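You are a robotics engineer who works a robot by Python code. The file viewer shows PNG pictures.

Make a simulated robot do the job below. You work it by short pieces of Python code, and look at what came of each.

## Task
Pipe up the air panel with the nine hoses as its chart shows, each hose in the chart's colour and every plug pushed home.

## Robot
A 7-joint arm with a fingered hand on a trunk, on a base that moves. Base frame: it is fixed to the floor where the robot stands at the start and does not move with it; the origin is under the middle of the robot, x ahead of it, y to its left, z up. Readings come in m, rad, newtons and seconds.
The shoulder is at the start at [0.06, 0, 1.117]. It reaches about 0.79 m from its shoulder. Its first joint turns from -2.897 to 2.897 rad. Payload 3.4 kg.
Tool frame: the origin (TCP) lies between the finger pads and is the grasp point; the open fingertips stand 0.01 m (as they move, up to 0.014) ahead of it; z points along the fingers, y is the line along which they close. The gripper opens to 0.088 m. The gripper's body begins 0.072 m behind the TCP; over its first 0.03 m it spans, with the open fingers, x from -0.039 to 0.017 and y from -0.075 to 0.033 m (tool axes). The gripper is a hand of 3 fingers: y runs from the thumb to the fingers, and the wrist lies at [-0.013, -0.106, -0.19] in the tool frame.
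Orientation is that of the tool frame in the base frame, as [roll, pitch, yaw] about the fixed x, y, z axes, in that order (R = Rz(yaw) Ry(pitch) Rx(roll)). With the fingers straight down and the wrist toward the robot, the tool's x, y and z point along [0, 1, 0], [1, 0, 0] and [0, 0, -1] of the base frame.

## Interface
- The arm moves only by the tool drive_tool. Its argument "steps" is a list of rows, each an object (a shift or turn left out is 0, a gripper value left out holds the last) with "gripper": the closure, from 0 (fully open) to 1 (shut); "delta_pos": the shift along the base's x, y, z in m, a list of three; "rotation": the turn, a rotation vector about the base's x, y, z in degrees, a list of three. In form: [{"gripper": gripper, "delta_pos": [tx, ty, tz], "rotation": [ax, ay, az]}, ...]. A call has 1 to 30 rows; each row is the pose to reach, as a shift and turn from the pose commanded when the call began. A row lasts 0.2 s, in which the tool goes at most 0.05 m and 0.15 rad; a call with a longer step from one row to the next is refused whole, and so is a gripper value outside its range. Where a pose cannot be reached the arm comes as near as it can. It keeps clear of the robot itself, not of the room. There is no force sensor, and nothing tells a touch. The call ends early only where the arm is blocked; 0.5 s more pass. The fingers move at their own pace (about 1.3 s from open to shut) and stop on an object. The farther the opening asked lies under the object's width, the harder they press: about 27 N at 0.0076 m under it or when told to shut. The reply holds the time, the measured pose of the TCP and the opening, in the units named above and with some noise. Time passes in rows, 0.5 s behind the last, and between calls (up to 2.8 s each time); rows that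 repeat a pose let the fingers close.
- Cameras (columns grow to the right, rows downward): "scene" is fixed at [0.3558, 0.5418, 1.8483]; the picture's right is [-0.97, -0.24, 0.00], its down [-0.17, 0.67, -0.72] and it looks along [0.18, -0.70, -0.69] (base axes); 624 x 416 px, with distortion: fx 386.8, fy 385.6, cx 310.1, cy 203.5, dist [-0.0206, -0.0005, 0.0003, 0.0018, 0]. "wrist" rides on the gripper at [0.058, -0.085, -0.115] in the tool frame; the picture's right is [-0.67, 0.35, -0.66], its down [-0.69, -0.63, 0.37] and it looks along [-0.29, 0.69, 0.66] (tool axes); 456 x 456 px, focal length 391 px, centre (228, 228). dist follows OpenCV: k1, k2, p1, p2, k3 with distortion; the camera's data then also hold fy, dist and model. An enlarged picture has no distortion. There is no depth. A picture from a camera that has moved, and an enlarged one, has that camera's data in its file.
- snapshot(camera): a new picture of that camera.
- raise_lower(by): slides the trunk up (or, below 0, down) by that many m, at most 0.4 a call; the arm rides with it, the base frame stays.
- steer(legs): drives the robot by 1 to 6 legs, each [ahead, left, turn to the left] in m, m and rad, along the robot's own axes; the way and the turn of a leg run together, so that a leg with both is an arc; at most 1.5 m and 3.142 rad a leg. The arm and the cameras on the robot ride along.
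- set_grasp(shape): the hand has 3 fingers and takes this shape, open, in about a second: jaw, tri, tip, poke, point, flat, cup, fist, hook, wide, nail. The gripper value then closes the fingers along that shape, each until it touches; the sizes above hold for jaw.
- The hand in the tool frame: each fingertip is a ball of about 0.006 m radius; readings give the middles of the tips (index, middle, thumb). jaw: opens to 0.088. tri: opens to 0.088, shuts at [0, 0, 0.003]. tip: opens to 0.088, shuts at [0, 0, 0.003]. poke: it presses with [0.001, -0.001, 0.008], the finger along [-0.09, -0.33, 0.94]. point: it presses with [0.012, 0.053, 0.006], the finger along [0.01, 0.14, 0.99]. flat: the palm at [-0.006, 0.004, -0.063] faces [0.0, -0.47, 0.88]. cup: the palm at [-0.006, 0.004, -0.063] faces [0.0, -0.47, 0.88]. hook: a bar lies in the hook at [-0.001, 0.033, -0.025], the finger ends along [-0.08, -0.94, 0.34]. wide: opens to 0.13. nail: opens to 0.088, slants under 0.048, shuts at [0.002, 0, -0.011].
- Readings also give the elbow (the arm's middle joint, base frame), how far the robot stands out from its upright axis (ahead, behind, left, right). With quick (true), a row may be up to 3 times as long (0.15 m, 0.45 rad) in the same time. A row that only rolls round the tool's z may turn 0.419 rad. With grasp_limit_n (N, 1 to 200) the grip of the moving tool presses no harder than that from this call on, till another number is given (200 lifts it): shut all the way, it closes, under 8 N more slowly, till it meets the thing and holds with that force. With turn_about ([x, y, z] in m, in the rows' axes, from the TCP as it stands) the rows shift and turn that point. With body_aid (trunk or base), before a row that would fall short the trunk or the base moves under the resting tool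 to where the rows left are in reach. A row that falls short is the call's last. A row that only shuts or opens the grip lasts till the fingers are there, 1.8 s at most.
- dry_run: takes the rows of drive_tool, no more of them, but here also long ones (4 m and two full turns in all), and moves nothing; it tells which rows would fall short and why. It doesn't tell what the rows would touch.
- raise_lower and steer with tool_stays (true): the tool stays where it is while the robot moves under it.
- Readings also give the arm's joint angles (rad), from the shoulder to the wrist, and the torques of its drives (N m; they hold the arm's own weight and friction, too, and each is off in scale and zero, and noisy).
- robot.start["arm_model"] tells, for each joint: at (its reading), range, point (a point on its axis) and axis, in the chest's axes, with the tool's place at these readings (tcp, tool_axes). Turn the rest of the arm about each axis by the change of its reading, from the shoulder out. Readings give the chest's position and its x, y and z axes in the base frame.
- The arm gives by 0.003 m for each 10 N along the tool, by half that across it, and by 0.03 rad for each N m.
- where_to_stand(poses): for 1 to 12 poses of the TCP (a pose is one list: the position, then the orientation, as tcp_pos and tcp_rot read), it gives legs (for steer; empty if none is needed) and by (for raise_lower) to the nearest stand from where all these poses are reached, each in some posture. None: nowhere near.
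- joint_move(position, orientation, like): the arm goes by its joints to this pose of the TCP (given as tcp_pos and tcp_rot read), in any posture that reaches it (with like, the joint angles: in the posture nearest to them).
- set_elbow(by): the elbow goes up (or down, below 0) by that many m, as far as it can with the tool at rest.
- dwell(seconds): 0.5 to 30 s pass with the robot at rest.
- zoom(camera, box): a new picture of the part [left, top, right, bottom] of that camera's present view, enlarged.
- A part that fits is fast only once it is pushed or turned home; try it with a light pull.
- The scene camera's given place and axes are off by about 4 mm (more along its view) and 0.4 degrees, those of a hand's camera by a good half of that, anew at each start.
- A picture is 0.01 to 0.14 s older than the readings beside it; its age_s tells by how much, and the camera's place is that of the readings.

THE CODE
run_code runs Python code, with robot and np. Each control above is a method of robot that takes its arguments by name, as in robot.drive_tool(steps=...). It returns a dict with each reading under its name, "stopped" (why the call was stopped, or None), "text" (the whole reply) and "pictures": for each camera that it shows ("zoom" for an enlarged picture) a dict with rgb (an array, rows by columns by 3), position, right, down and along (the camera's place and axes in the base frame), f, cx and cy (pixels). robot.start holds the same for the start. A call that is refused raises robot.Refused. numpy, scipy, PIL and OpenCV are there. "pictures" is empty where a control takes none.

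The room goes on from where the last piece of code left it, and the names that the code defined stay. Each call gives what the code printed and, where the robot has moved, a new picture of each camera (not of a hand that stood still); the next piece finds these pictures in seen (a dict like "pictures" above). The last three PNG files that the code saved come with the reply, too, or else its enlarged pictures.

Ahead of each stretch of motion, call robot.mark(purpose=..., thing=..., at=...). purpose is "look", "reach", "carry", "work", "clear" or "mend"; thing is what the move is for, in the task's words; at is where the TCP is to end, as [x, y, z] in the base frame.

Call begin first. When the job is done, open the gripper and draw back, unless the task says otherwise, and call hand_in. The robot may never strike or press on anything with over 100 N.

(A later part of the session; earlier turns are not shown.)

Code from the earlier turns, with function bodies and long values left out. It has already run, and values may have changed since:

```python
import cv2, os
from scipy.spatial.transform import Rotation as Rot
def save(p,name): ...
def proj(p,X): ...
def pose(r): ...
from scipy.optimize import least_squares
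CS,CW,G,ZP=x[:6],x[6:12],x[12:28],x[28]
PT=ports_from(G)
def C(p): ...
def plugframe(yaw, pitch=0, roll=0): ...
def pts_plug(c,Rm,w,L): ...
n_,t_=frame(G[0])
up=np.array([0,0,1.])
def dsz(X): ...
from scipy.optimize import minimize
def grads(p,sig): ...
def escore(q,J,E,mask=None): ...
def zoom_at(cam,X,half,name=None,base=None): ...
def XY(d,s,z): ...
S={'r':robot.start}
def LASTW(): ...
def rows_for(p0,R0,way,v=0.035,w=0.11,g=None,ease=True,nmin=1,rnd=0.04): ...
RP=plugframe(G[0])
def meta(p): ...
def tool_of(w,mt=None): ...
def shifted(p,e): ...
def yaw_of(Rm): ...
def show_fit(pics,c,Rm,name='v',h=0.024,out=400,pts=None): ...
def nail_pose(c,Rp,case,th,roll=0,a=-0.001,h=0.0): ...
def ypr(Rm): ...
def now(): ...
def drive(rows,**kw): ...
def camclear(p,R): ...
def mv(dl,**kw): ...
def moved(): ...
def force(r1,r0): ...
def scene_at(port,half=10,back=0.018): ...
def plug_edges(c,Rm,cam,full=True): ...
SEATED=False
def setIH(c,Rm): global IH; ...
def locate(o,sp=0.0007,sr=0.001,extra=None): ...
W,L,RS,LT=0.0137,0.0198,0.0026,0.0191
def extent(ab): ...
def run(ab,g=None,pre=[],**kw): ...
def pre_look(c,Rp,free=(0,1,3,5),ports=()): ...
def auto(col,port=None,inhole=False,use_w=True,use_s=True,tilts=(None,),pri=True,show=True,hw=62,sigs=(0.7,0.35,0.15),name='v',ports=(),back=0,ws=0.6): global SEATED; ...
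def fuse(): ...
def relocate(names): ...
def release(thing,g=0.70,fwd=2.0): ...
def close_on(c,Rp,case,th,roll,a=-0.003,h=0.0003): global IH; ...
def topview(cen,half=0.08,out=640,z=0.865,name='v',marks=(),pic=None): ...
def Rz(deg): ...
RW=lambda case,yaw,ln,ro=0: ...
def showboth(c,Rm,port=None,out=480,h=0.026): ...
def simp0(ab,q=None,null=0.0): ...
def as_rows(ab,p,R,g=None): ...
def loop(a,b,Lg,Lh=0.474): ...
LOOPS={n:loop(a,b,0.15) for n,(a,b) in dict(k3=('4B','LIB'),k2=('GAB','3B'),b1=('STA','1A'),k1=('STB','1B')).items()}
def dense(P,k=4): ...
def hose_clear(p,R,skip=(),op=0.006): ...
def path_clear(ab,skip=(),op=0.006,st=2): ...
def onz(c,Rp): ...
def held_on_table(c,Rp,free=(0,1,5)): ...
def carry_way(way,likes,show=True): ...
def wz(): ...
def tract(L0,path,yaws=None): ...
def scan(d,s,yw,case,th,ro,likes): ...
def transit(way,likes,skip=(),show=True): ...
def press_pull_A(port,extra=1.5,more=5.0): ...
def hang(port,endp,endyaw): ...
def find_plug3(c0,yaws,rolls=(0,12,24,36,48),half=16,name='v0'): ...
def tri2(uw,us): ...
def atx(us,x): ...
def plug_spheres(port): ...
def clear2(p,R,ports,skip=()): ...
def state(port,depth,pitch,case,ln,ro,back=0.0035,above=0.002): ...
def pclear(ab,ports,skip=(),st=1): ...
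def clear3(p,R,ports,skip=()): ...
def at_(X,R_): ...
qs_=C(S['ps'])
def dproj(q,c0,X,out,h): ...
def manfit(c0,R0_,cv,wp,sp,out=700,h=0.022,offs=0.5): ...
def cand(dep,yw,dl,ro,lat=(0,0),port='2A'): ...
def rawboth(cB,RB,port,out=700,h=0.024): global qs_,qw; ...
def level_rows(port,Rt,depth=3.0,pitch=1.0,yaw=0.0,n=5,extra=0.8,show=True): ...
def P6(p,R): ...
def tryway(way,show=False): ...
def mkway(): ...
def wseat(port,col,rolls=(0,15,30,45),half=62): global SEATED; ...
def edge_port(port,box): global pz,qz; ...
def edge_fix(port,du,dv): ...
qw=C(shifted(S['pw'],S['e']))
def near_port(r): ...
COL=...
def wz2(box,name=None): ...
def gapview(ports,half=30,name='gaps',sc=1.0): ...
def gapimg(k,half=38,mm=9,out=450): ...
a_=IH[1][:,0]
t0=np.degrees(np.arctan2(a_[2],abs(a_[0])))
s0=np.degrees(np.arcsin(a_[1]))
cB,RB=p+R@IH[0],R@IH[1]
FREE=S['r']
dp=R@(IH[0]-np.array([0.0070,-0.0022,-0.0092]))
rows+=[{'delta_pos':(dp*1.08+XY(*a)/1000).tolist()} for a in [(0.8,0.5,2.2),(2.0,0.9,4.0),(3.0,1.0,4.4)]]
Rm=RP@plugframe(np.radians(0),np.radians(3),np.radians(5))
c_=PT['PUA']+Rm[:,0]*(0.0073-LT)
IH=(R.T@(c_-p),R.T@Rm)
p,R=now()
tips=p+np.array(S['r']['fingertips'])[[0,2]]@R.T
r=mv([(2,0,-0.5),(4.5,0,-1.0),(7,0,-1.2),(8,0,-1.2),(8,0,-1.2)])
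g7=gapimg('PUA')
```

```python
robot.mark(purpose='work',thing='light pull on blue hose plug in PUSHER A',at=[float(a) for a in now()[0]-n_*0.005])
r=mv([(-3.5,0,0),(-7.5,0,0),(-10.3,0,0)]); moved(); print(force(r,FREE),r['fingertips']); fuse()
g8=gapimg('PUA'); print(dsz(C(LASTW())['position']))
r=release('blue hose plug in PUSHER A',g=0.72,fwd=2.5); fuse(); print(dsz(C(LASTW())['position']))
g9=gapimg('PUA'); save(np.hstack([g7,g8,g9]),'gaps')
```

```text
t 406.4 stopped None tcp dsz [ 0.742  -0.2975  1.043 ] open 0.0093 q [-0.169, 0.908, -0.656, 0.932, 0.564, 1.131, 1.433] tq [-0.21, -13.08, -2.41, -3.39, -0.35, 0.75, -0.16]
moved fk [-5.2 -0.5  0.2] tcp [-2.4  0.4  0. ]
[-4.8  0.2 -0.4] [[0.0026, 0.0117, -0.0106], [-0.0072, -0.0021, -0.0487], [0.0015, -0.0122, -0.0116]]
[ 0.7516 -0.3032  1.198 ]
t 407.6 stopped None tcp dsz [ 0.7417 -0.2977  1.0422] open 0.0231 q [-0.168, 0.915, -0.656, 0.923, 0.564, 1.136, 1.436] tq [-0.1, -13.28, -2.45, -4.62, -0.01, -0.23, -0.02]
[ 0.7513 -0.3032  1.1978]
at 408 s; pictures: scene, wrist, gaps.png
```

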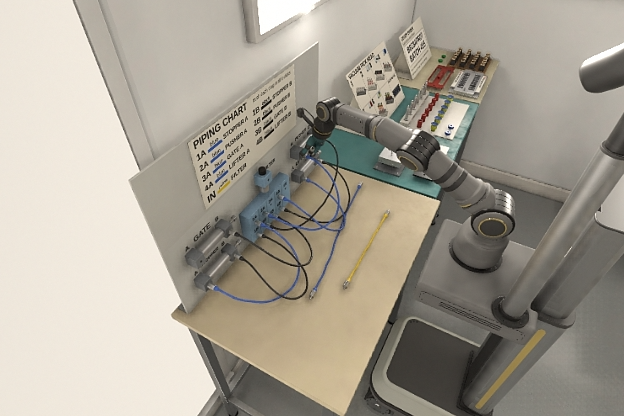

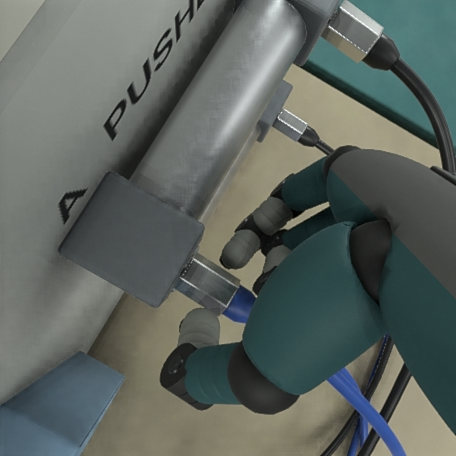

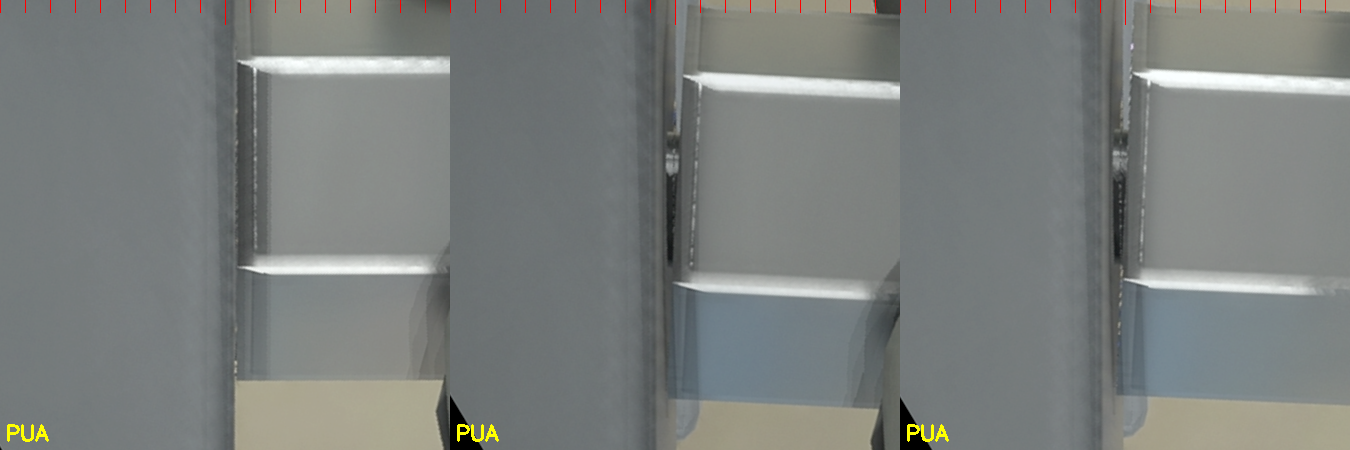

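```python
COL['PUA']='blue'
REF={k:scene_at(k,10,0.018) for k in COL}
LOOPS['b4']=dense(np.vstack([dsz(PT['2A']),loop('2A','PUA',0.15),dsz(PT['PUA'])]))
def showloops(box=[170,120,420,330],name='loops',extra=()):
    ps=robot.zoom(camera='scene',box=box)['pictures']['zoom']; q=C(ps); im=cv2.resize(np.asarray(ps['rgb']).astype(np.uint8),None,fx=2,fy=2,interpolation=cv2.INTER_CUBIC)
    for P in list(LOOPS.values())+list(extra):
        for u,v in proj(q,np.array([XY(*a) for a in P[::2]])): cv2.circle(im,(int(u*2+1),int(v*2+1)),2,(255,0,0),-1)
    save(im,name)
showloops()
topview(XY(0.55,-0.2,0.865),half=0.32,out=900,name='v')
c,Rp=find_plug3(XY(0.587,-0.455,ZP),(-80,-87,-94),rolls=(0,15,30,45))
```

```text
[(np.float64(0.4), [-85.0, 0.0, 2.0]), (np.float64(0.4), [-85.0, 0.0, 2.0]), (np.float64(0.39), [-86.0, 0.0, -11.0]), (np.float64(0.39), [-86.0, 0.0, -11.0]), (np.float64(0.39), [-86.0, 1.0, -11.0]), (np.float64(0.39), [-86.0, 1.0, -11.0])]
[ 0.5858 -0.4516  0.8687] [-84.7  -0.    2.1]
at 408 s; pictures: loops.png, v.png, v0.png
```

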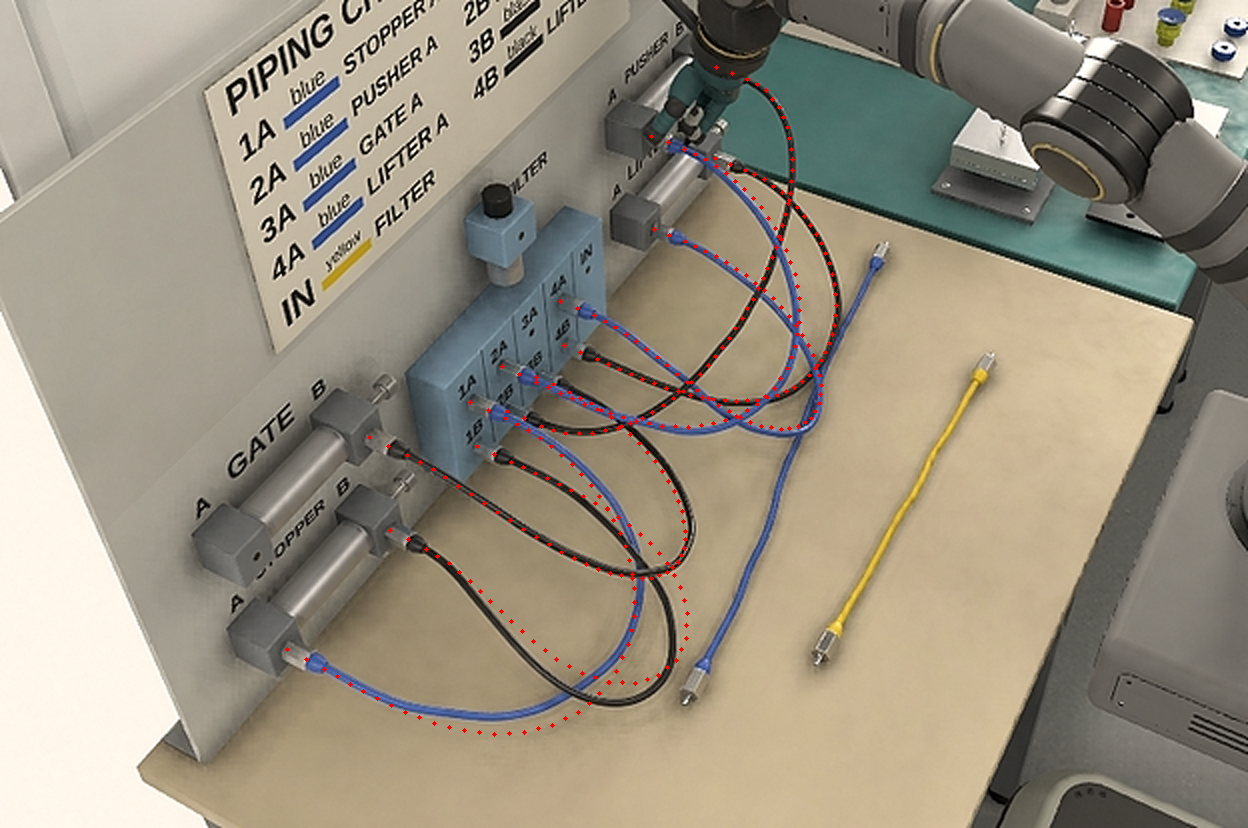

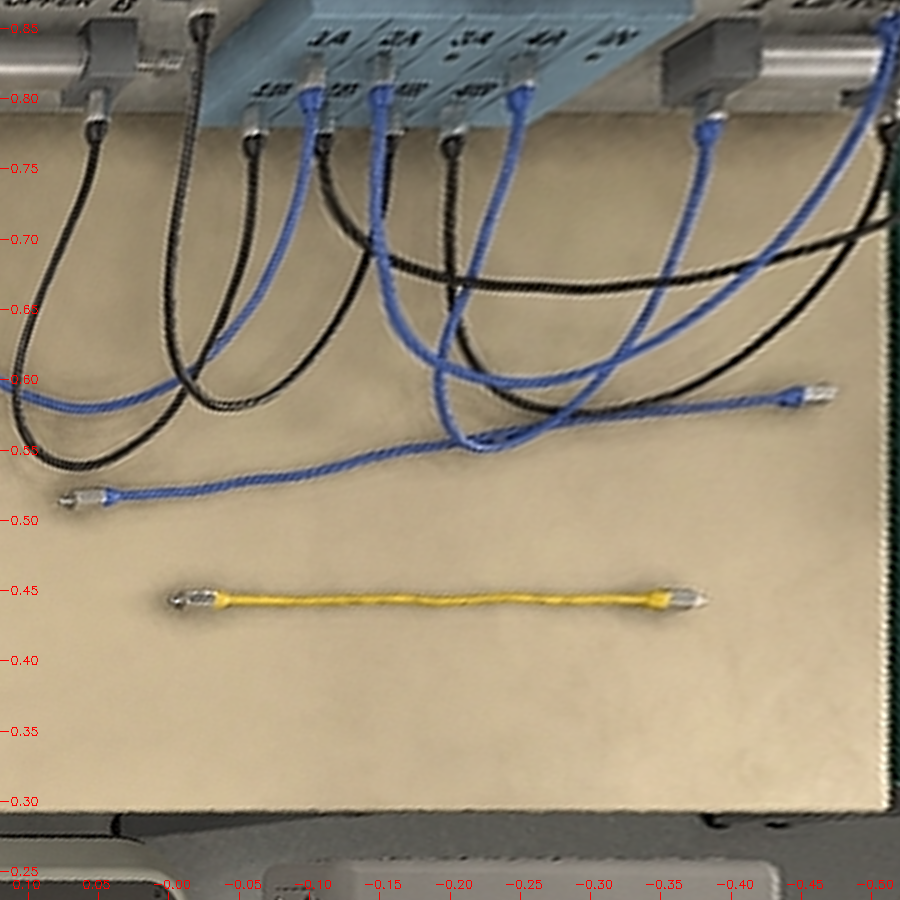

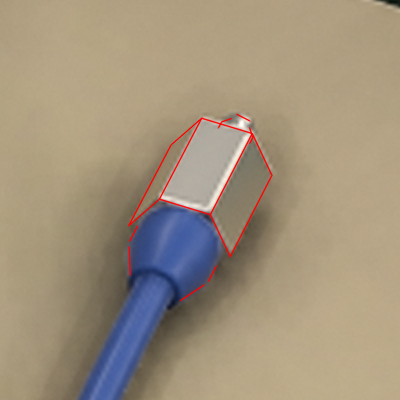

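```python
X=dsz(c); yw=ypr(Rp)[0]
for th_ in (12,18,24):
    pg_,Rg_=nail_pose(c,plugframe(yaw_of(Rp)),'B',th_,0,a=-0.004,h=0.0); print(th_,hose_clear(pg_,Rg_,(),0.008))
th=18; ro=0
pg,Rg=nail_pose(c,plugframe(yaw_of(Rp)),'B',th,ro,a=-0.003,h=0.010)
p,R=now()
way=[(p-R[:,2]*0.03-n_*0.006,R),(p-R[:,2]*0.05-n_*0.03-t_*0.015,RW('A',6,20,30)),(XY(0.61,-0.41,1.08),RW('A',55,0,8)),(pg+up*0.11-n_*0.008-t_*0.006,RW('B',-88,12,0)),(pg+up*0.04,Rg),(pg,Rg)]
ab=tryway(way,True); path_clear(ab); print(np.round(extent(ab)[0][::2],3)); print(np.round([camclear(*a)[0] for a in ab[:6]],3))
print(robot.dry_run(steps=as_rows(ab,p,R,0.71))['text'][:100])
```

```text
12 (np.float64(0.034), 'idx knuckle', 'k3')
18 (np.float64(0.03), 'palm', 'k3')
24 (np.float64(0.025), 'palm', 'k3')
19 end [ 0.98  0.77  0.56  1.91  0.73 -0.19 -1.65] maxerr 0.0002 min q2 0.35 min|q6| 0.01 max dq [0.21 0.15 0.25 0.1  0.16 0.2  0.35]
[[-0.17  0.86 -0.67  0.98  0.56  1.14  1.4 ]
 [-0.2   0.66 -0.7   1.22  0.41  1.07  1.03]
 [-0.2   0.55 -0.68  1.37  0.29  0.94  0.63]
 [-0.19  0.42 -0.65  1.54  0.18  0.78  0.23]
 [ 0.03  0.35 -0.46  1.77  0.32  0.47 -0.38]
 [ 0.6   0.42  0.08  1.91  0.76  0.21 -1.36]
 [ 0.98  0.77  0.56  1.91  0.73 -0.19 -1.65]]
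[(0.015, 'idx tip', 'b4'), (0.042, 'idx knuckle', 'k4'), (0.041, 'idx tip', 'k4'), (0.042, 'idx tip', 'k4'), (0.051, 'idx tip', 'k4'), (0.058, 'idx tip', 'k4'), (0.05, 'idx knuckle', 'k4'), (0.055, 'idx knuckle', 'k4'), (0.04, 'idx knuckle', 'k3'), (0.029, 'idx knuckle', 'k3')]
[0.761 0.721 0.696 0.675 0.662 0.649 0.638 0.625 0.625 0.626]
[0.761 0.741 0.721 0.709 0.696 0.682]
every row is in reach
fingertips at the last pose, as now bent (base frame): [[0.471, -0.585, 0.878]
at 408 s; pictures: scene, wrist
```

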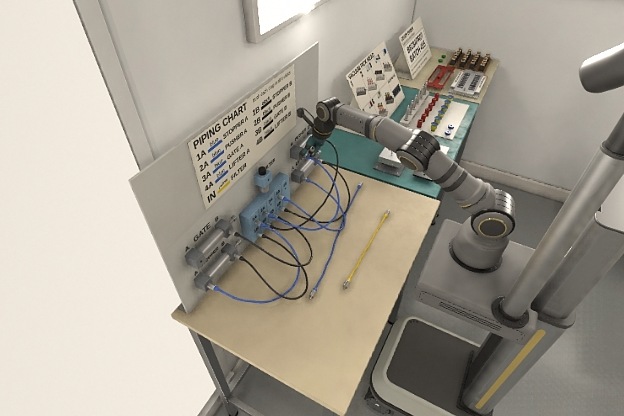

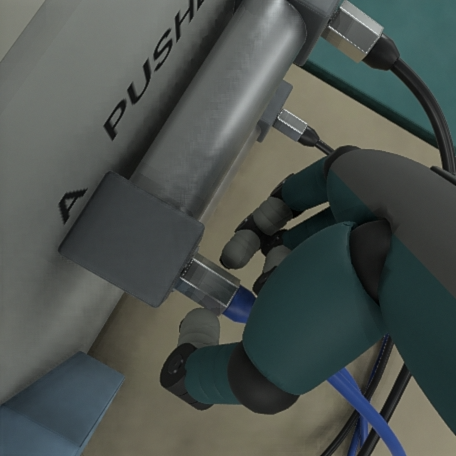

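```python
robot.mark(purpose='reach',thing='last blue hose, right plug',at=[float(a) for a in pg])
r=run(ab,g=0.71); fuse()
c2,R2=pre_look(c,Rp,free=(0,1,5))
```

```text
t 411.9 stopped None tcp dsz [ 0.5886 -0.4538  0.8716] open 0.0244 q [0.923, 0.756, 0.506, 1.892, 0.7, -0.161, -1.585] tq [0.25, -10.21, 2.39, -3.77, -0.14, -0.21, -0.03]
  err mm [ 1.8 -1.2  1.9] [ 1.9 -0.6  2.4] deg [ 0.4  0.1 -0.1]
plug [ 0.5865 -0.4524  0.8687] [-1.651 -0.003  0.037] 0.23 tips mm [[-1.4, 22.1, 10.7], [-3.7, -16.0, 13.0]]
at 412 s; pictures: scene, wrist, v.png
```

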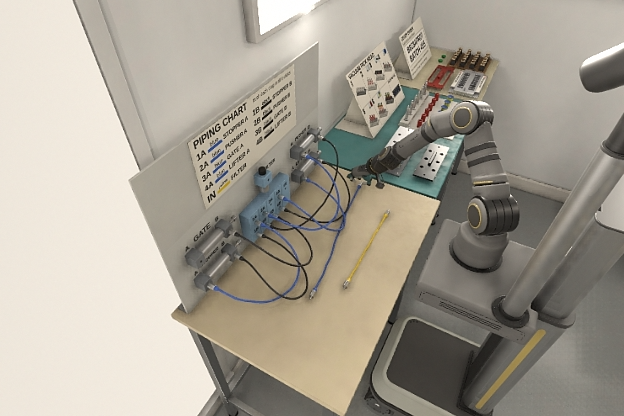

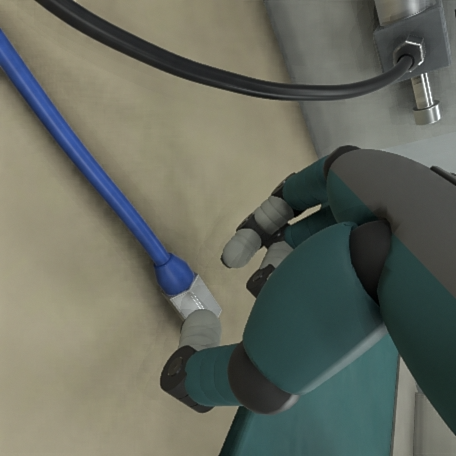

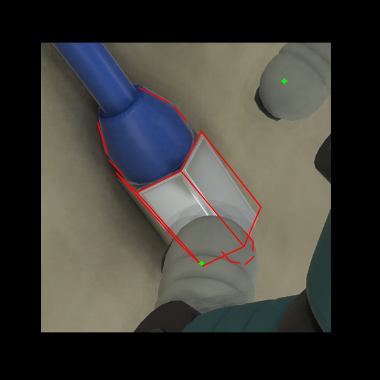

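```python
c3=(c2+c)/2; c3[2]=ZP; R3=plugframe(G[0]+np.radians(-84))
robot.mark(purpose='reach',thing='last blue hose, right plug',at=[float(a) for a in nail_pose(c3,R3,'B',th,0,a=-0.0042)[0]])
r=close_on(c3,R3,'B',th,0,a=-0.0042,h=-0.0002)
p,R=now(); c0=p+R@np.array([-0.0015,-0.0022,-0.0088]); c0[2]=ZP
cc,RR=held_on_table(c0,R3,free=(0,1,3,5))
```

```text
t 414.2 stopped None tcp dsz [ 0.5841 -0.4526  0.8585] open 0.0109 q [0.976, 0.808, 0.559, 1.904, 0.623, -0.208, -1.578] tq [-0.61, -10.34, 2.55, -3.16, -0.05, 0.02, 0.03]
[[0.0019, 0.0089, -0.01], [-0.0068, -0.0034, -0.0465], [0.0021, -0.0138, -0.0116]] err [-0.8  0.2 -0.2] [-2.9 -0.3 -0.3]
plug [ 0.5825 -0.4527  0.8686] ypr [-85.5  -0.1   7.5] | in hand [-3.2 -2.7 -9.5] tilt 18.2 skew -1.7
0.29 [[-5.3, 11.4, -1.0], [-5.3, -11.3, 0.4]] [0.8675 0.8689]
at 414 s; pictures: scene, wrist, v.png
```

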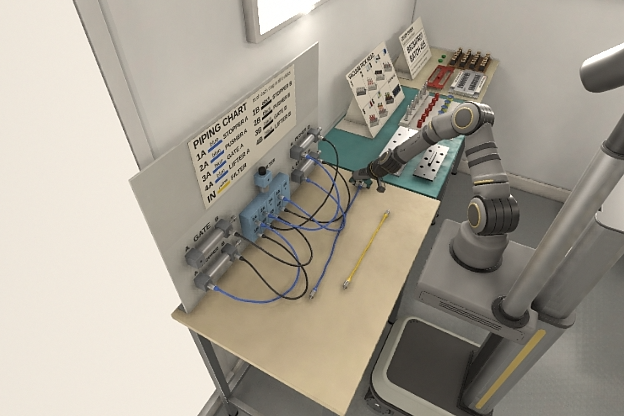

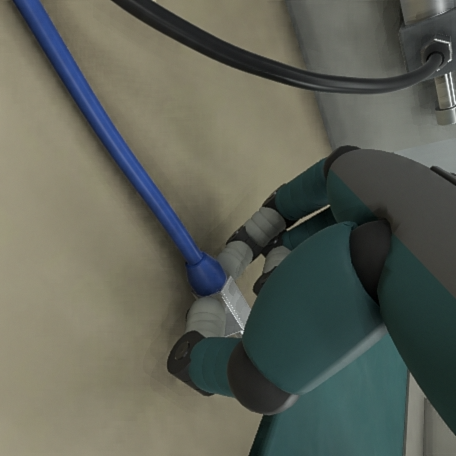

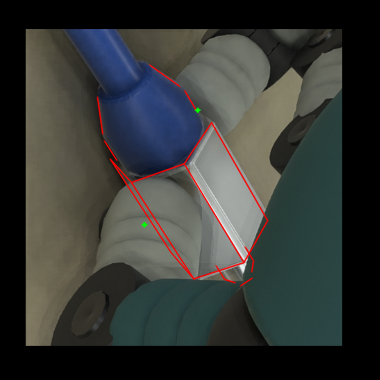

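```python
def state2(port,depth,pitch,case,ln,ro,yw,back=0.005):
    R=RW(case,yw,ln,ro); a=RP@plugframe(np.radians(yw*0.5),np.radians(pitch))[:,0]
    pin=PT[port]+n_*depth-a*(LT+back); return pin-R@np.array([0.003,-0.002,-0.010]),R
for dep,pit,ln in ((-0.007,25,22),(0.002,25,22),(0.002,15,22),(0.002,5,24),(0.009,0,28)):
    out=[]
    for yw in (-10,-5,0,5):
        for ro in range(-4,22,2):
            o=clear3(*state2('3A',dep,pit,'B',ln,ro,yw),('2A','4A')); out.append((min(o['2A'][0],o['4A'][0]),yw,ro,o))
    out.sort(key=lambda a:-a[0]); print(dep,pit,ln); [print('   ',a) for a in out[:2]]; print('   ',max([a for a in out if a[1]==0],key=lambda a:a[0]))
```

```text
-0.007 25 22
    (0.9, -10, 14, {'2A': (1.4, 'idx1'), '4A': (0.9, 'th1'), 'hose': (0.4, 'th1:b3'), 'face': 12.2})
    (0.3, -10, 12, {'2A': (0.3, 'idx1'), '4A': (1.6, 'th1'), 'hose': (1.3, 'th1:b3'), 'face': 12.0})
    (-0.8, 0, 4, {'2A': (-0.8, 'idx1'), '4A': (-0.4, 'th1'), 'hose': (1.3, 'idx1:b4'), 'face': 15.7})
0.002 25 22
    (-1.8, -10, 12, {'2A': (-1.1, 'idx1'), '4A': (-1.8, 'th1'), 'hose': (3.8, 'th1:b3'), 'face': 3.0})
    (-2.4, -10, 10, {'2A': (-2.4, 'idx1'), '4A': (-0.9, 'th1'), 'hose': (4.9, 'th1:b3'), 'face': 2.9})
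    (-3.1, 0, 6, {'2A': (-2.4, 'idx1'), '4A': (-3.1, 'th1'), 'hose': (7.4, 'idx1:b4'), 'face': 6.7})
0.002 15 22
    (0.3, -10, 10, {'2A': (0.3, 'idx1'), '4A': (0.8, 'th1'), 'hose': (6.3, 'th1:b3'), 'face': 4.3})
    (0.2, -10, 12, {'2A': (1.4, 'idx1'), '4A': (0.2, 'th1'), 'hose': (5.2, 'th1:b3'), 'face': 4.5})
    (-0.8, 0, 4, {'2A': (-0.5, 'idx1'), '4A': (-0.8, 'th1'), 'hose': (8.0, 'idx1:b4'), 'face': 8.1})
0.002 5 24
    (2.7, -10, 10, {'2A': (3.0, 'idx1'), '4A': (2.7, 'th1'), 'hose': (7.9, 'th1:b3'), 'face': 5.8})
    (2.1, -10, 12, {'2A': (4.0, 'idx1'), '4A': (2.1, 'th1'), 'hose': (7.1, 'th1:b3'), 'face': 5.9})
    (1.3, 0, 2, {'2A': (1.3, 'idx1'), '4A': (1.3, 'th0'), 'hose': (9.1, 'idx1:b4'), 'face': 9.6})
0.009 0 28
    (2.6, -10, 8, {'2A': (3.0, 'idx1'), '4A': (2.6, 'th1'), 'hose': (12.9, 'th1:b3'), 'face': 0.2})
    (2.1, -10, 10, {'2A': (4.0, 'idx1'), '4A': (2.1, 'th1'), 'hose': (12.1, 'th1:b3'), 'face': 0.3})
    (1.4, 0, 2, {'2A': (1.4, 'idx1'), '4A': (1.6, 'th0'), 'hose': (13.9, 'idx1:b4'), 'face': 4.2})
at 414 s; pictures: none, as the robot has not moved
```

```python
p,R=now()
Ri=RW('B',-4,22,6); a_=np.array([-np.cos(np.radians(8)),0,np.sin(np.radians(8))]); pi_=PT['3A']-n_*0.009-Ri@(IH[0]+a_*LT)
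way=[(p+up*0.02-n_*0.004,R),at_((0.515,-0.445,0.91),RW('B',-80,16,-4)),at_((0.50,-0.39,1.0),RW('B',-68,14,-10)),at_((0.565,-0.22,1.055),RW('B',-36,18,-4)),(pi_-n_*0.05+up*0.035-t_*0.004,RW('B',-8,22,5)),(pi_-n_*0.012+up*0.006,Ri),(pi_,Ri)]
rows,ab=rows_for(p,R,way,v=0.033,w=0.125); ab=[(p+up*0.002,R),(p+up*0.005,R)]+[a for a in ab if np.linalg.norm(a[0]-p)>0.008]
print(len(ab),np.round([dsz(a[0]+a[1]@IH[0]) for a in ab[::2]],3).tolist()); simp0(ab); path_clear(ab,op=0.0)
for a in ab[-4:]: print(np.round(dsz(a[0]+a[1]@IH[0]),3),clear3(*a,('2A','4A')))
print(robot.dry_run(steps=as_rows(ab,p,R,1.0))['text'][:100])
print(np.round(LOOPS['b3'][np.argmin(LOOPS['b3'][:,0])],3),np.round(LOOPS['k3'][np.argmin(LOOPS['k3'][:,0])],3),np.round(LOOPS['b4'][np.argmin(LOOPS['b4'][:,0])],3))
```

```text
23 [[0.582, -0.453, 0.871], [0.58, -0.453, 0.881], [0.531, -0.447, 0.904], [0.509, -0.422, 0.948], [0.501, -0.388, 1.0], [0.522, -0.333, 1.019], [0.543, -0.276, 1.037], [0.565, -0.221, 1.054], [0.607, -0.177, 1.04], [0.649, -0.133, 1.024], [0.694, -0.103, 1.0], [0.726, -0.101, 0.979]]
sim end [ 0.29  1.    0.59  1.12  0.37  0.73 -1.89] err 0.0 elbow [ 0.37  -0.286  1.234] min|J6| 0.03 margin [1.75 1.06 1.91 0.37 2.22 1.28 1.11]
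[(0.031, 'palm', 'k3'), (0.032, 'idx knuckle', 'k3'), (0.057, 'idx knuckle', 'k3'), (0.084, 'idx knuckle', 'k3'), (0.098, 'idx knuckle', 'k4'), (0.063, 'idx knuckle', 'b4'), (0.051, 'idx tip', 'b4'), (0.073, 'th tip', 'b4'), (0.064, 'th knuckle', 'b4'), (0.049, 'th tip', 'b3'), (0.012, 'th knuckle', 'b3'), (0.002, 'th knuckle', 'b3')]
[ 0.67  -0.111  1.016] {'2A': (60.0, 'idx0'), '4A': (59.4, 'th0'), 'hose': (37.1, 'th0:b3'), 'face': 79.7}
[ 0.694 -0.103  1.   ] {'2A': (32.0, 'idx0'), '4A': (32.2, 'th0'), 'hose': (18.8, 'th0:b3'), 'face': 53.5}
[ 0.715 -0.101  0.985] {'2A': (9.5, 'idx1'), '4A': (11.4, 'th0'), 'hose': (7.3, 'idx1:b4'), 'face': 29.6}
[ 0.726 -0.101  0.979] {'2A': (1.1, 'idx1'), '4A': (5.5, 'th1'), 'hose': (3.0, 'idx1:b4'), 'face': 18.5}
every row is in reach
fingertips at the last pose, as now bent (base frame): [[0.677, -0.266, 0.977]
[ 0.547 -0.212  0.884] [ 0.573 -0.287  0.875] [ 0.565 -0.194  0.952]
at 414 s; pictures: scene, wrist
```

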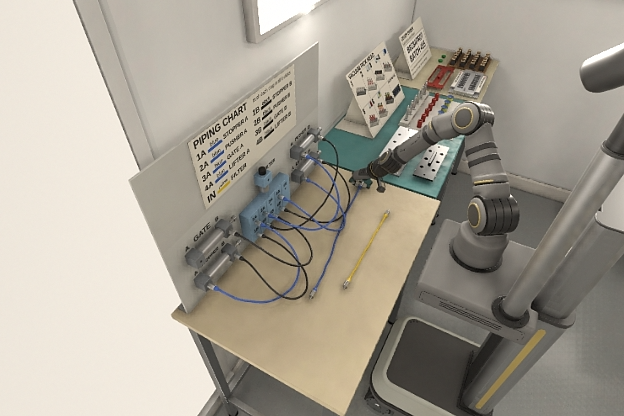

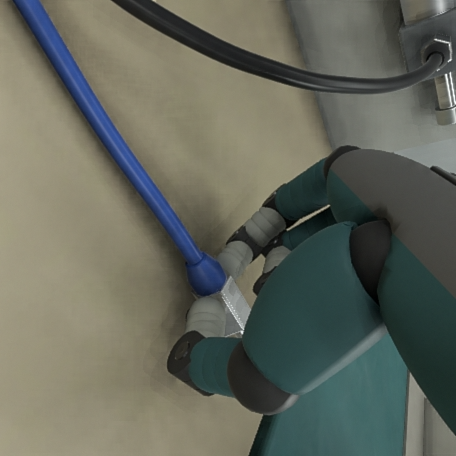

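```python
pi_=pi_-t_*0.0012
way[-2:]=[(pi_-n_*0.012+up*0.006,Ri),(pi_,Ri)]
rows,ab=rows_for(p,R,way,v=0.033,w=0.125); ab=[(p+up*0.002,R),(p+up*0.005,R)]+[a for a in ab if np.linalg.norm(a[0]-p)>0.008]
robot.mark(purpose='carry',thing='last blue hose plug to 3A',at=[float(a) for a in pi_])
r=run(ab,g=1.0,grasp_limit_n=27); FREE=r; print(r['fingertips'])
relocate(['3A','IN']); res_=auto('blue','3A',tilts=((10,0,0),(18,0,0),(2,0,0),(-6,0,0),(10,0,20),(0,0,20),(10,10,0),(10,-10,0)))
p,R=now(); cB,RB=p+R@IH[0],R@IH[1]; showboth(cB,RB,'3A',out=600,h=0.030)
```

```text
t 419.4 stopped None tcp dsz [ 0.7264 -0.0968  0.9688] open 0.0075 q [0.284, 1.009, 0.597, 1.115, 0.358, 0.731, -1.878] tq [0.24, -13.3, 3.1, -4.14, 0.42, -0.08, -0.02]
  err mm [-1.5  2.  -1.1] [-0.8  1.4 -0.3] deg [ 0.   0.1 -0.1]
[[0.0035, 0.0085, -0.0109], [-0.0074, -0.0013, -0.0492], [0.0021, -0.0105, -0.0121]]
3A 0.0 [-5.3 -5.5] | 
stand shift [ 0.3 -0.3  0.3] [ 0.4 -0.5  0.5  0.   0.   0.  -0.4  0.5 -0.5]
0.23 [-6.8  0.6 17.5]; 0.24 [-5.8  0.2 18.6]; 0.23 [-6.8  0.6 17.6]; 0.23 [-6.8  0.6 17.5]; 0.23 [-6.8  0.6 17.5]; 0.23 [-6.8  0.6 77.6]; 0.24 [-1.7  0.8 18.4]; 0.23 [-6.8  0.6 17.5]; plug [ 0.7236 -0.0989  0.9787] ypr [-5.8  0.2 18.6] | in hand [ -1.9  -1.5 -10.6] tilt 21.5 skew -1.6
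score 0.24 tip - port [-11.2   1.5  -4.5] scene off [-0.  -0.2  0.1] lean 22.3
at 419 s; pictures: scene, wrist, v.png
```

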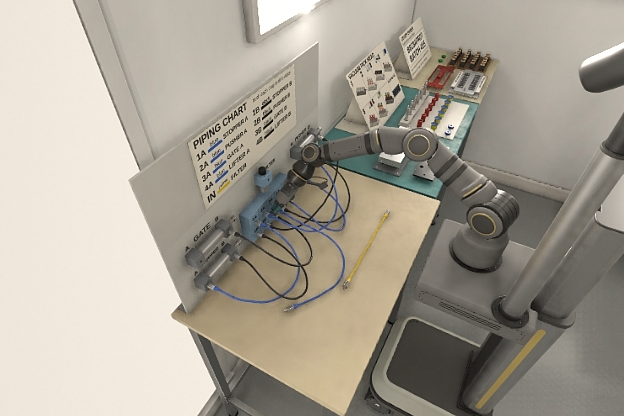

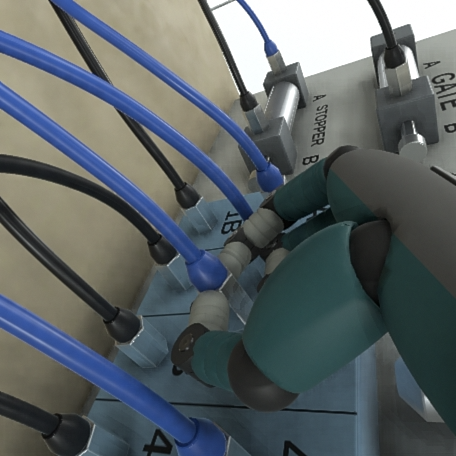

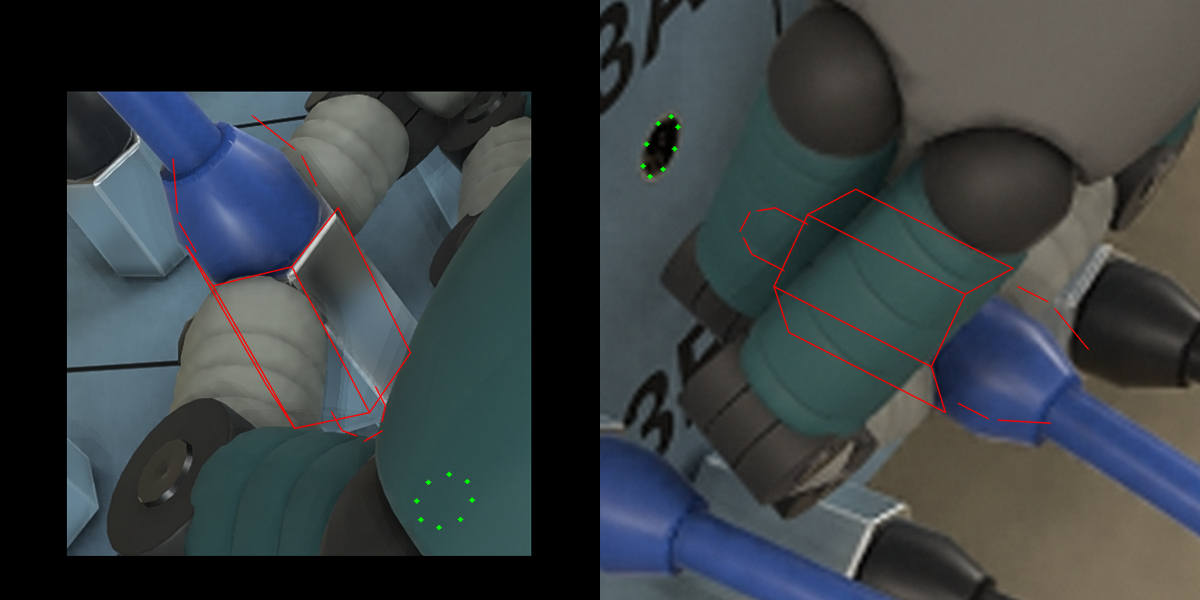

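```python
print(S['r']['t'],np.round(dsz(now()[0]),4))
p,R=now(); Rm=RP@plugframe(np.radians(-5),np.radians(13),np.radians(8)); IH=(np.array([-0.0025,-0.0015,-0.0090]),R.T@Rm)
res_=auto('blue','3A',tilts=((9,0,0),(6,0,0),(12,0,0),(9,0,10),(9,0,-10)),pri=False,sigs=(0.5,0.25,0.12))
p,R=now(); cB,RB=p+R@IH[0],R@IH[1]; rawboth(cB,RB,'3A',out=700,h=0.026)
F,B=pts_plug(cB,RB,W,L)
for k in range(6): print(k,np.round(dproj(qw,cB,B[k],700,0.026)),np.round(dproj(qw,cB,F[k],700,0.026)),np.round(dproj(qs_,cB,B[k],700,0.026)))
```

```text
419.4 [ 0.726  -0.0965  0.9684]
0.3 [ 4.   3.6 21.2]; 0.3 [ 4.   3.6 21.2]; 0.3 [ 4.   3.6 21.2]; 0.3 [ 4.   3.6 21.2]; 0.22 [-5.5  0.4  0.1]; plug [ 0.7262 -0.0952  0.9773] ypr [ 4.   3.6 21.2] | in hand [-3.3  2.2 -8.1] tilt 19.1 skew 8.5
score 0.3 tip - port [-8.5  8.6 -4.8] scene off [0.1 0.  0. ] lean 22.3
0 [341. 182.] [461. 340.] [421. 433.]
1 [384. 241.] [505. 400.] [460. 333.]
2 [325. 334.] [455. 490.] [508. 295.]
3 [224. 362.] [359. 513.] [515. 358.]
4 [188. 298.] [320. 447.] [477. 457.]
5 [246. 211.] [371. 364.] [429. 495.]
at 419 s; pictures: v.png, raw.png
```

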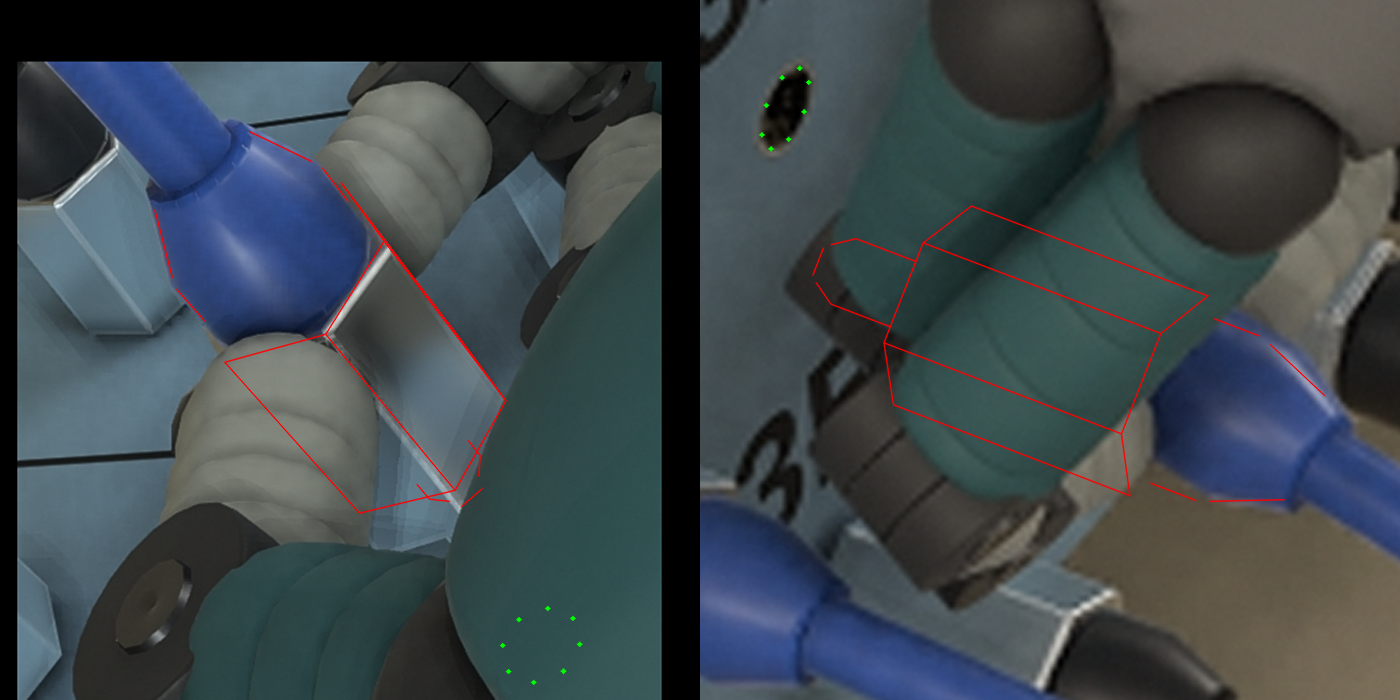

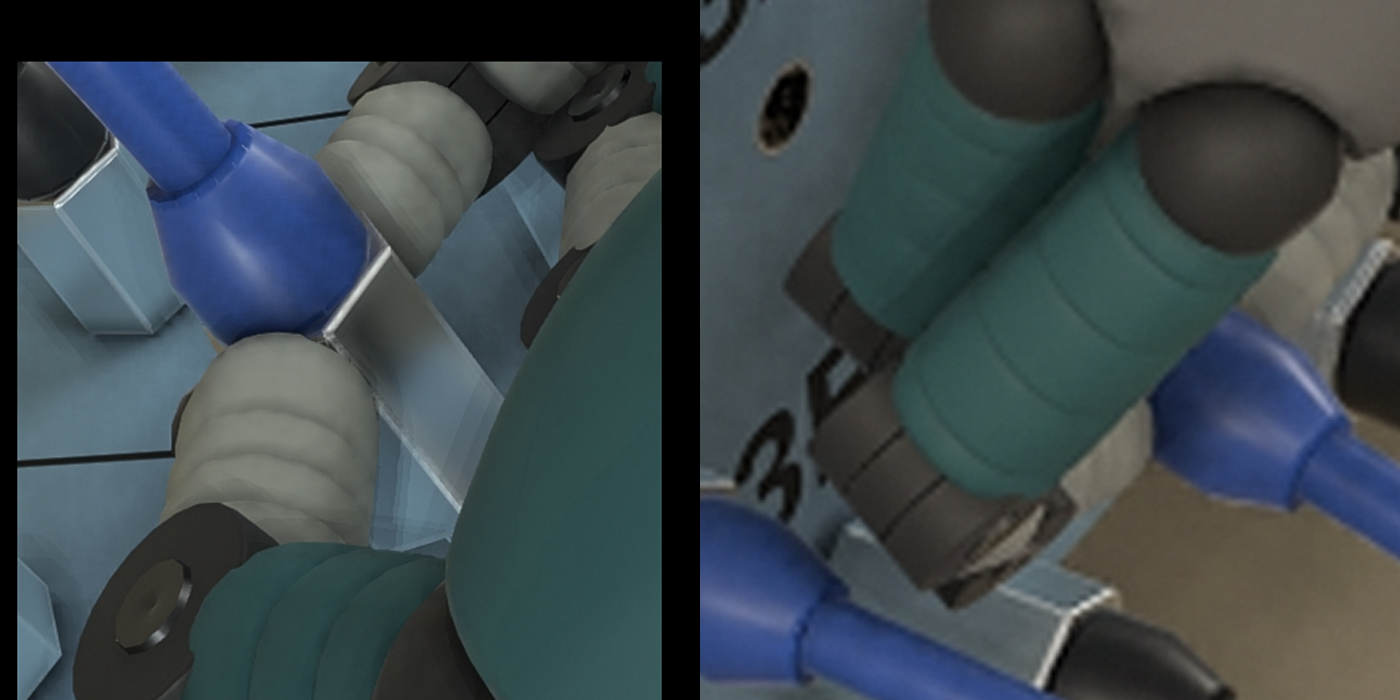

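```python
def manfit2(c0,R0_,cv,wp,sp,out=700,h=0.026,offs=0.8,ysig=0.8):
    """points: (k,'B'|'F',x,y) corners; (a,'A',x,y) on the axis; (k,'L',x,y) on long edge k; (k,'E',x,y) on the front edge k..k+1; (a,'X',x,y) on the axis line"""
    p,R=now(); ft=np.array(S['r']['fingertips']); ym=(ft[0,1]+ft[2,1])/2
    def un_(x): return c0+x[:3]/1000,R0_@Rot.from_rotvec(np.radians(x[3:6])).as_matrix()
    def f(x):
        c,Rm=un_(x); F,B=pts_plug(c,Rm,W-0.0004,L-0.0003); o=[]
        for q_,P2,off,sg in ((qw,wp,np.zeros(3),3.),(qs_,sp,x[6:9]/1000,5.)):
            D_=lambda X:dproj(q_,cv,X+off,out,h)
            for k,e,u,v in P2:
                if e in 'LEX':
                    A,B_=(D_(B[k]),D_(F[k])) if e=='L' else (D_(F[k]),D_(F[(k+1)%6])) if e=='E' else (D_(c),D_(c-Rm[:,0]*0.02))
                    d=(B_-A)/np.linalg.norm(B_-A); o.append([((u-A[0])*d[1]-(v-A[1])*d[0])/sg])
                else: o.append((D_(c+Rm[:,0]*k if e=='A' else (F if e=='F' else B)[k%6])-[u,v])/sg)
        o.append([((R.T@(c-Rm[:,0]*0.005-p))[1]-ym)*1000/ysig])
        return np.concatenate(o+[x[:3]/5.0,x[3:6]/25,x[6:9]/offs])
    s=least_squares(f,np.zeros(9)); print('res',np.round(s.fun,1),'off',np.round(dsz(s.x[6:]),1))
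    Cv=np.linalg.inv(s.jac.T@s.jac); T=lambda x:dsz(un_(x)[0]+un_(x)[1][:,0]*LT)*1000
    Jt=np.array([(T(s.x+e*1e-3)-T(s.x))/1e-3 for e in np.eye(9)]).T; print('tip sigma',np.round(np.sqrt(np.diag(Jt@Cv@Jt.T)),1))
    return un_(s.x)
cM,RM=manfit2(cB,RB,cB,[(1,'B',390,249),(2,'B',327,335),(1,'L',503,398),(2,'L',461,510),(2,'L',400,432),(2,'E',445,540),(2,'E',400,550),(-0.0215,'A',195,157)],[(-0.0215,'A',617,463),(0,'X',660,493)])
setIH(cM,RM); print(dsz(cM+RM[:,0]*LT-PT['3A'])*1000)
showboth(cM,RM,'3A',out=700,h=0.026)
```

```text
res [-0.4 -0.2 -1.5 -0.9  0.4 -0.4 -0.3  0.8 -0.5  1.6  1.2 -0.1 -0.4 -0.2 -0.5 -0.4 -0.7  0.7  0.  -0.5 -0.3 -0.2  0.9 -0.9] off [-0.4  0.6 -0.7]
tip sigma [0.4 0.4 0.6]
plug [ 0.725  -0.0993  0.9807] ypr [-6.7 11.7 23.6] | in hand [ -4.   -1.5 -11.9] tilt 9.9 skew -1.3
[-10.1946   0.9841   1.2189]
at 419 s; pictures: v.png
```

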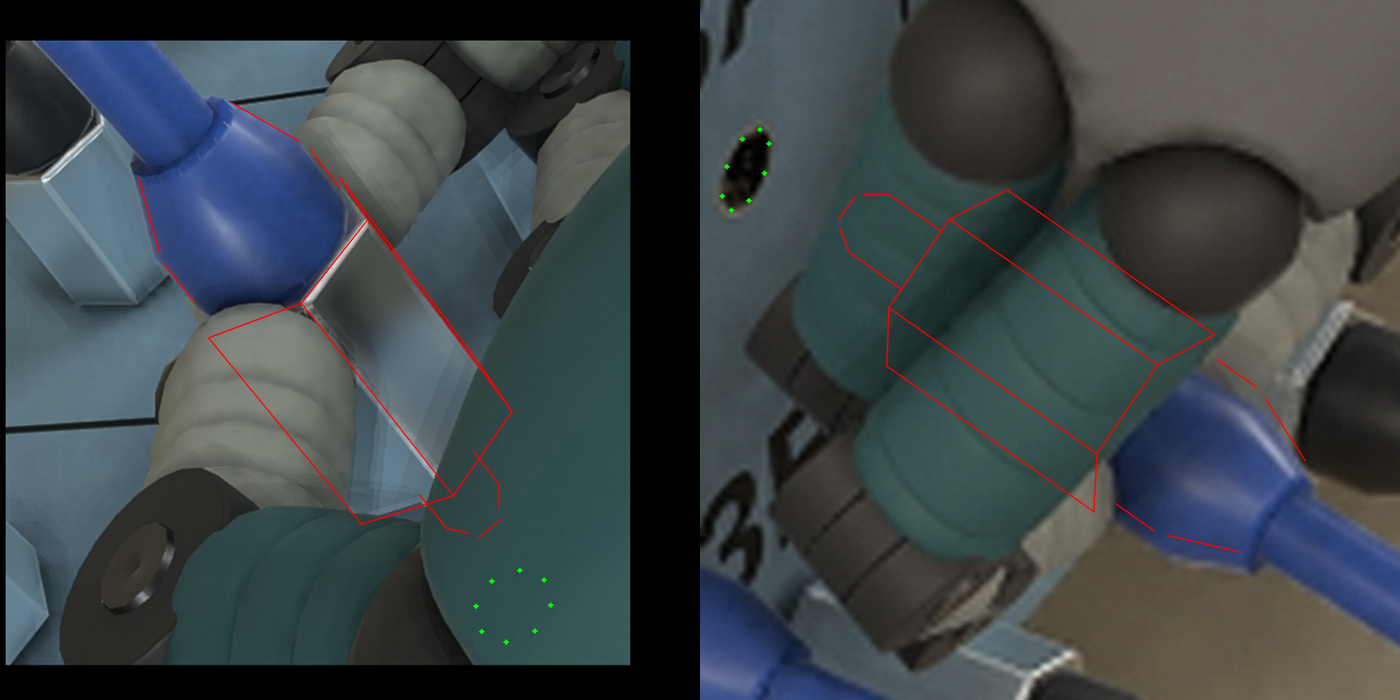

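```python
def plug_sight(port,dep,ywp,half=50):
    """offset of a seated plug of known pose in the hand camera -> a sighting of its port"""
    global SEATED
    pz_=zoom_at('wrist',PT[port]-n_*0.012,half); q=C(shifted(pz_,S['e'])); Rm=RP@plugframe(*np.radians(ywp)); c=PT[port]+Rm[:,0]*(dep/1000-LT)
    pp=q['f']/np.linalg.norm(c-q['position'])/1000; SEATED=True; x=np.zeros(2)
    for sg in (0.8,0.35,0.15):
        J=grads(q,max(1,sg*pp)); f=lambda x:-escore(q,J,plug_edges(c+(t_*x[0]+up*x[1])/1000,Rm,q['position']))
        so=minimize(f,x,method='Nelder-Mead',options=dict(initial_simplex=np.vstack([x,x+np.eye(2)*sg*1.5]),xatol=0.01,fatol=1e-4)); x=so.x
    dv=(t_*x[0]+up*x[1])/1000; print(port,'offset s,z',np.round(x,1),round(-so.fun,2)); show_fit([q],c+dv,Rm,h=0.026,out=400,name='w_'+port); SEATED=False
    uv=proj(q,PT[port]+dv); return (meta(pz_),port,uv[0],uv[1],1.0)
o2B=plug_sight('2B',9.1,(1.2,1.4,38))
pz=robot.zoom(camera='wrist',box=[60,170,346,456])['pictures']['zoom']; qz=C(shifted(pz,S['e'])); im=cv2.resize(np.asarray(pz['rgb']).astype(np.uint8),None,fx=2,fy=2,interpolation=cv2.INTER_CUBIC)
for a,b in (('1A','2A'),('2A','3A'),('3A','4A')):
    for z_ in np.arange(-0.07,0.04,0.005):
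        u=proj(qz,(PT[a]+PT[b])/2+up*z_)*2+0.5; cv2.circle(im,(int(u[0]*16),int(u[1]*16)),24,(0,255,0),-1,cv2.LINE_AA,4)
X_=(PT['3A']+PT['4A'])/2; print('px per mm s',(proj(qz,X_+t_*0.001)-proj(qz,X_))*2,'d',(proj(qz,X_+n_*0.001)-proj(qz,X_))*2)
save(im,'z')
```

```text
2B offset s,z [-1.1  0.6] 0.27
px per mm s [ 1.6524 -8.6881] d [3.1716 4.163 ]
at 419 s; pictures: w_2B.png, z.png
```

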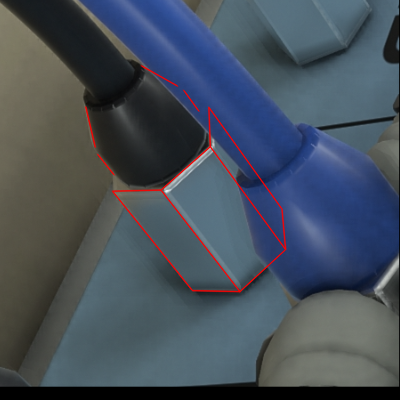

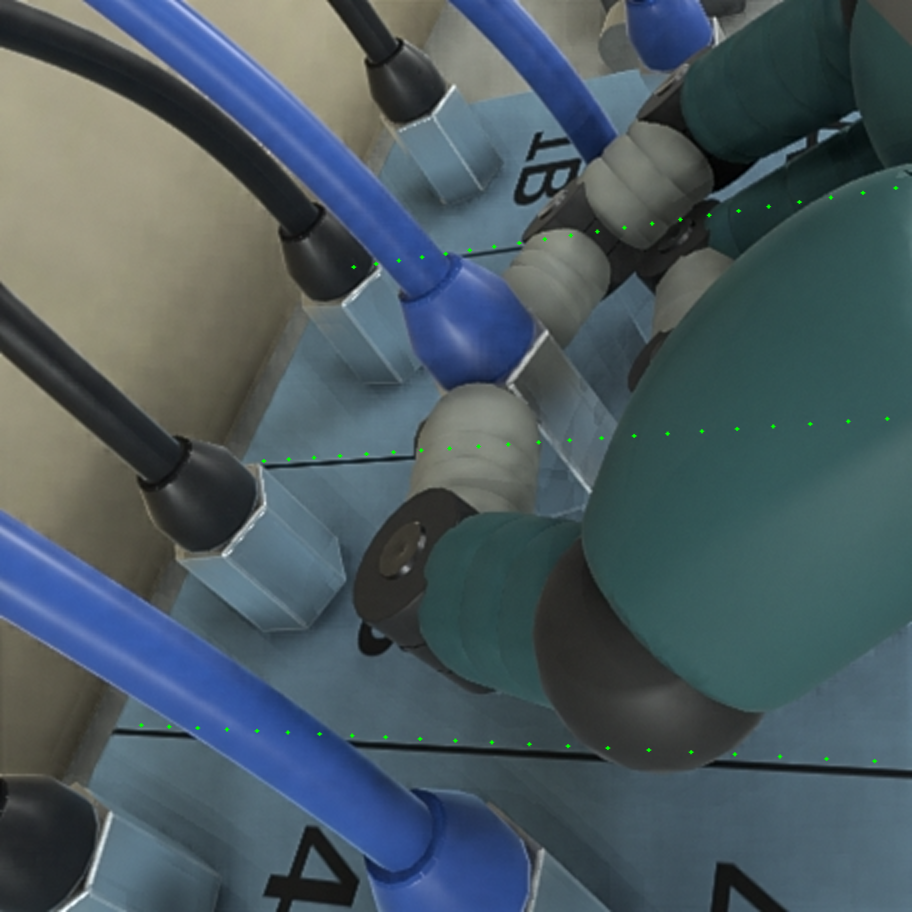

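```python
def use_sight(o):
    S['e']=np.zeros(6); pr_=pose(S['r'])[0]-tool_of(S['w'])[0]; locate(o,extra=lambda e:(e[:3]-pr_)/0.0008)
use_sight([o2B])
p,R=now(); cB,RB=p+R@IH[0],R@IH[1]; print(dsz(cB+RB[:,0]*LT-PT['3A'])*1000,ypr(RB))
TIPV=IH[0]+IH[1][:,0]*LT
print(clear3(p,R,('2A','4A')))
for dep in (-2,2.5):
    for yw,ro in ((0,0),(3,-2),(0,2)):
        p2,R2=cand(dep,yw,0,ro,port='3A'); print(dep,yw,ro,clear3(p2,R2,('2A','4A')))
showboth(cB,RB,'3A',out=500,h=0.028)
```

```text
stand shift [-0.   0.1  0.3] [-0.1 -0.6 -0.   0.2  0.4  0.2  0.1  0.3 -0.8  1.1 -0.6]
[-10.6177   1.3908   1.1625] [-6.7 11.7 23.6]
{'2A': (0.5, 'idx1'), '4A': (6.6, 'th1'), 'hose': (1.5, 'idx1:b4'), 'face': 20.0}
-2 0 0 {'2A': (-2.3, 'idx1'), '4A': (1.9, 'th1'), 'hose': (5.1, 'idx1:b4'), 'face': 11.4}
-2 3 -2 {'2A': (-1.8, 'idx1'), '4A': (0.7, 'th1'), 'hose': (3.6, 'idx1:b4'), 'face': 12.7}
-2 0 2 {'2A': (-1.4, 'idx1'), '4A': (1.5, 'th1'), 'hose': (5.7, 'th1:b3'), 'face': 11.4}
2.5 0 0 {'2A': (-3.3, 'idx1'), '4A': (1.0, 'th1'), 'hose': (8.4, 'idx1:b4'), 'face': 6.9}
2.5 3 -2 {'2A': (-2.7, 'idx1'), '4A': (-0.3, 'th1'), 'hose': (6.2, 'idx1:b4'), 'face': 8.2}
2.5 0 2 {'2A': (-2.5, 'idx1'), '4A': (0.7, 'th1'), 'hose': (7.7, 'th1:b3'), 'face': 6.9}
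at 419 s; pictures: v.png
```

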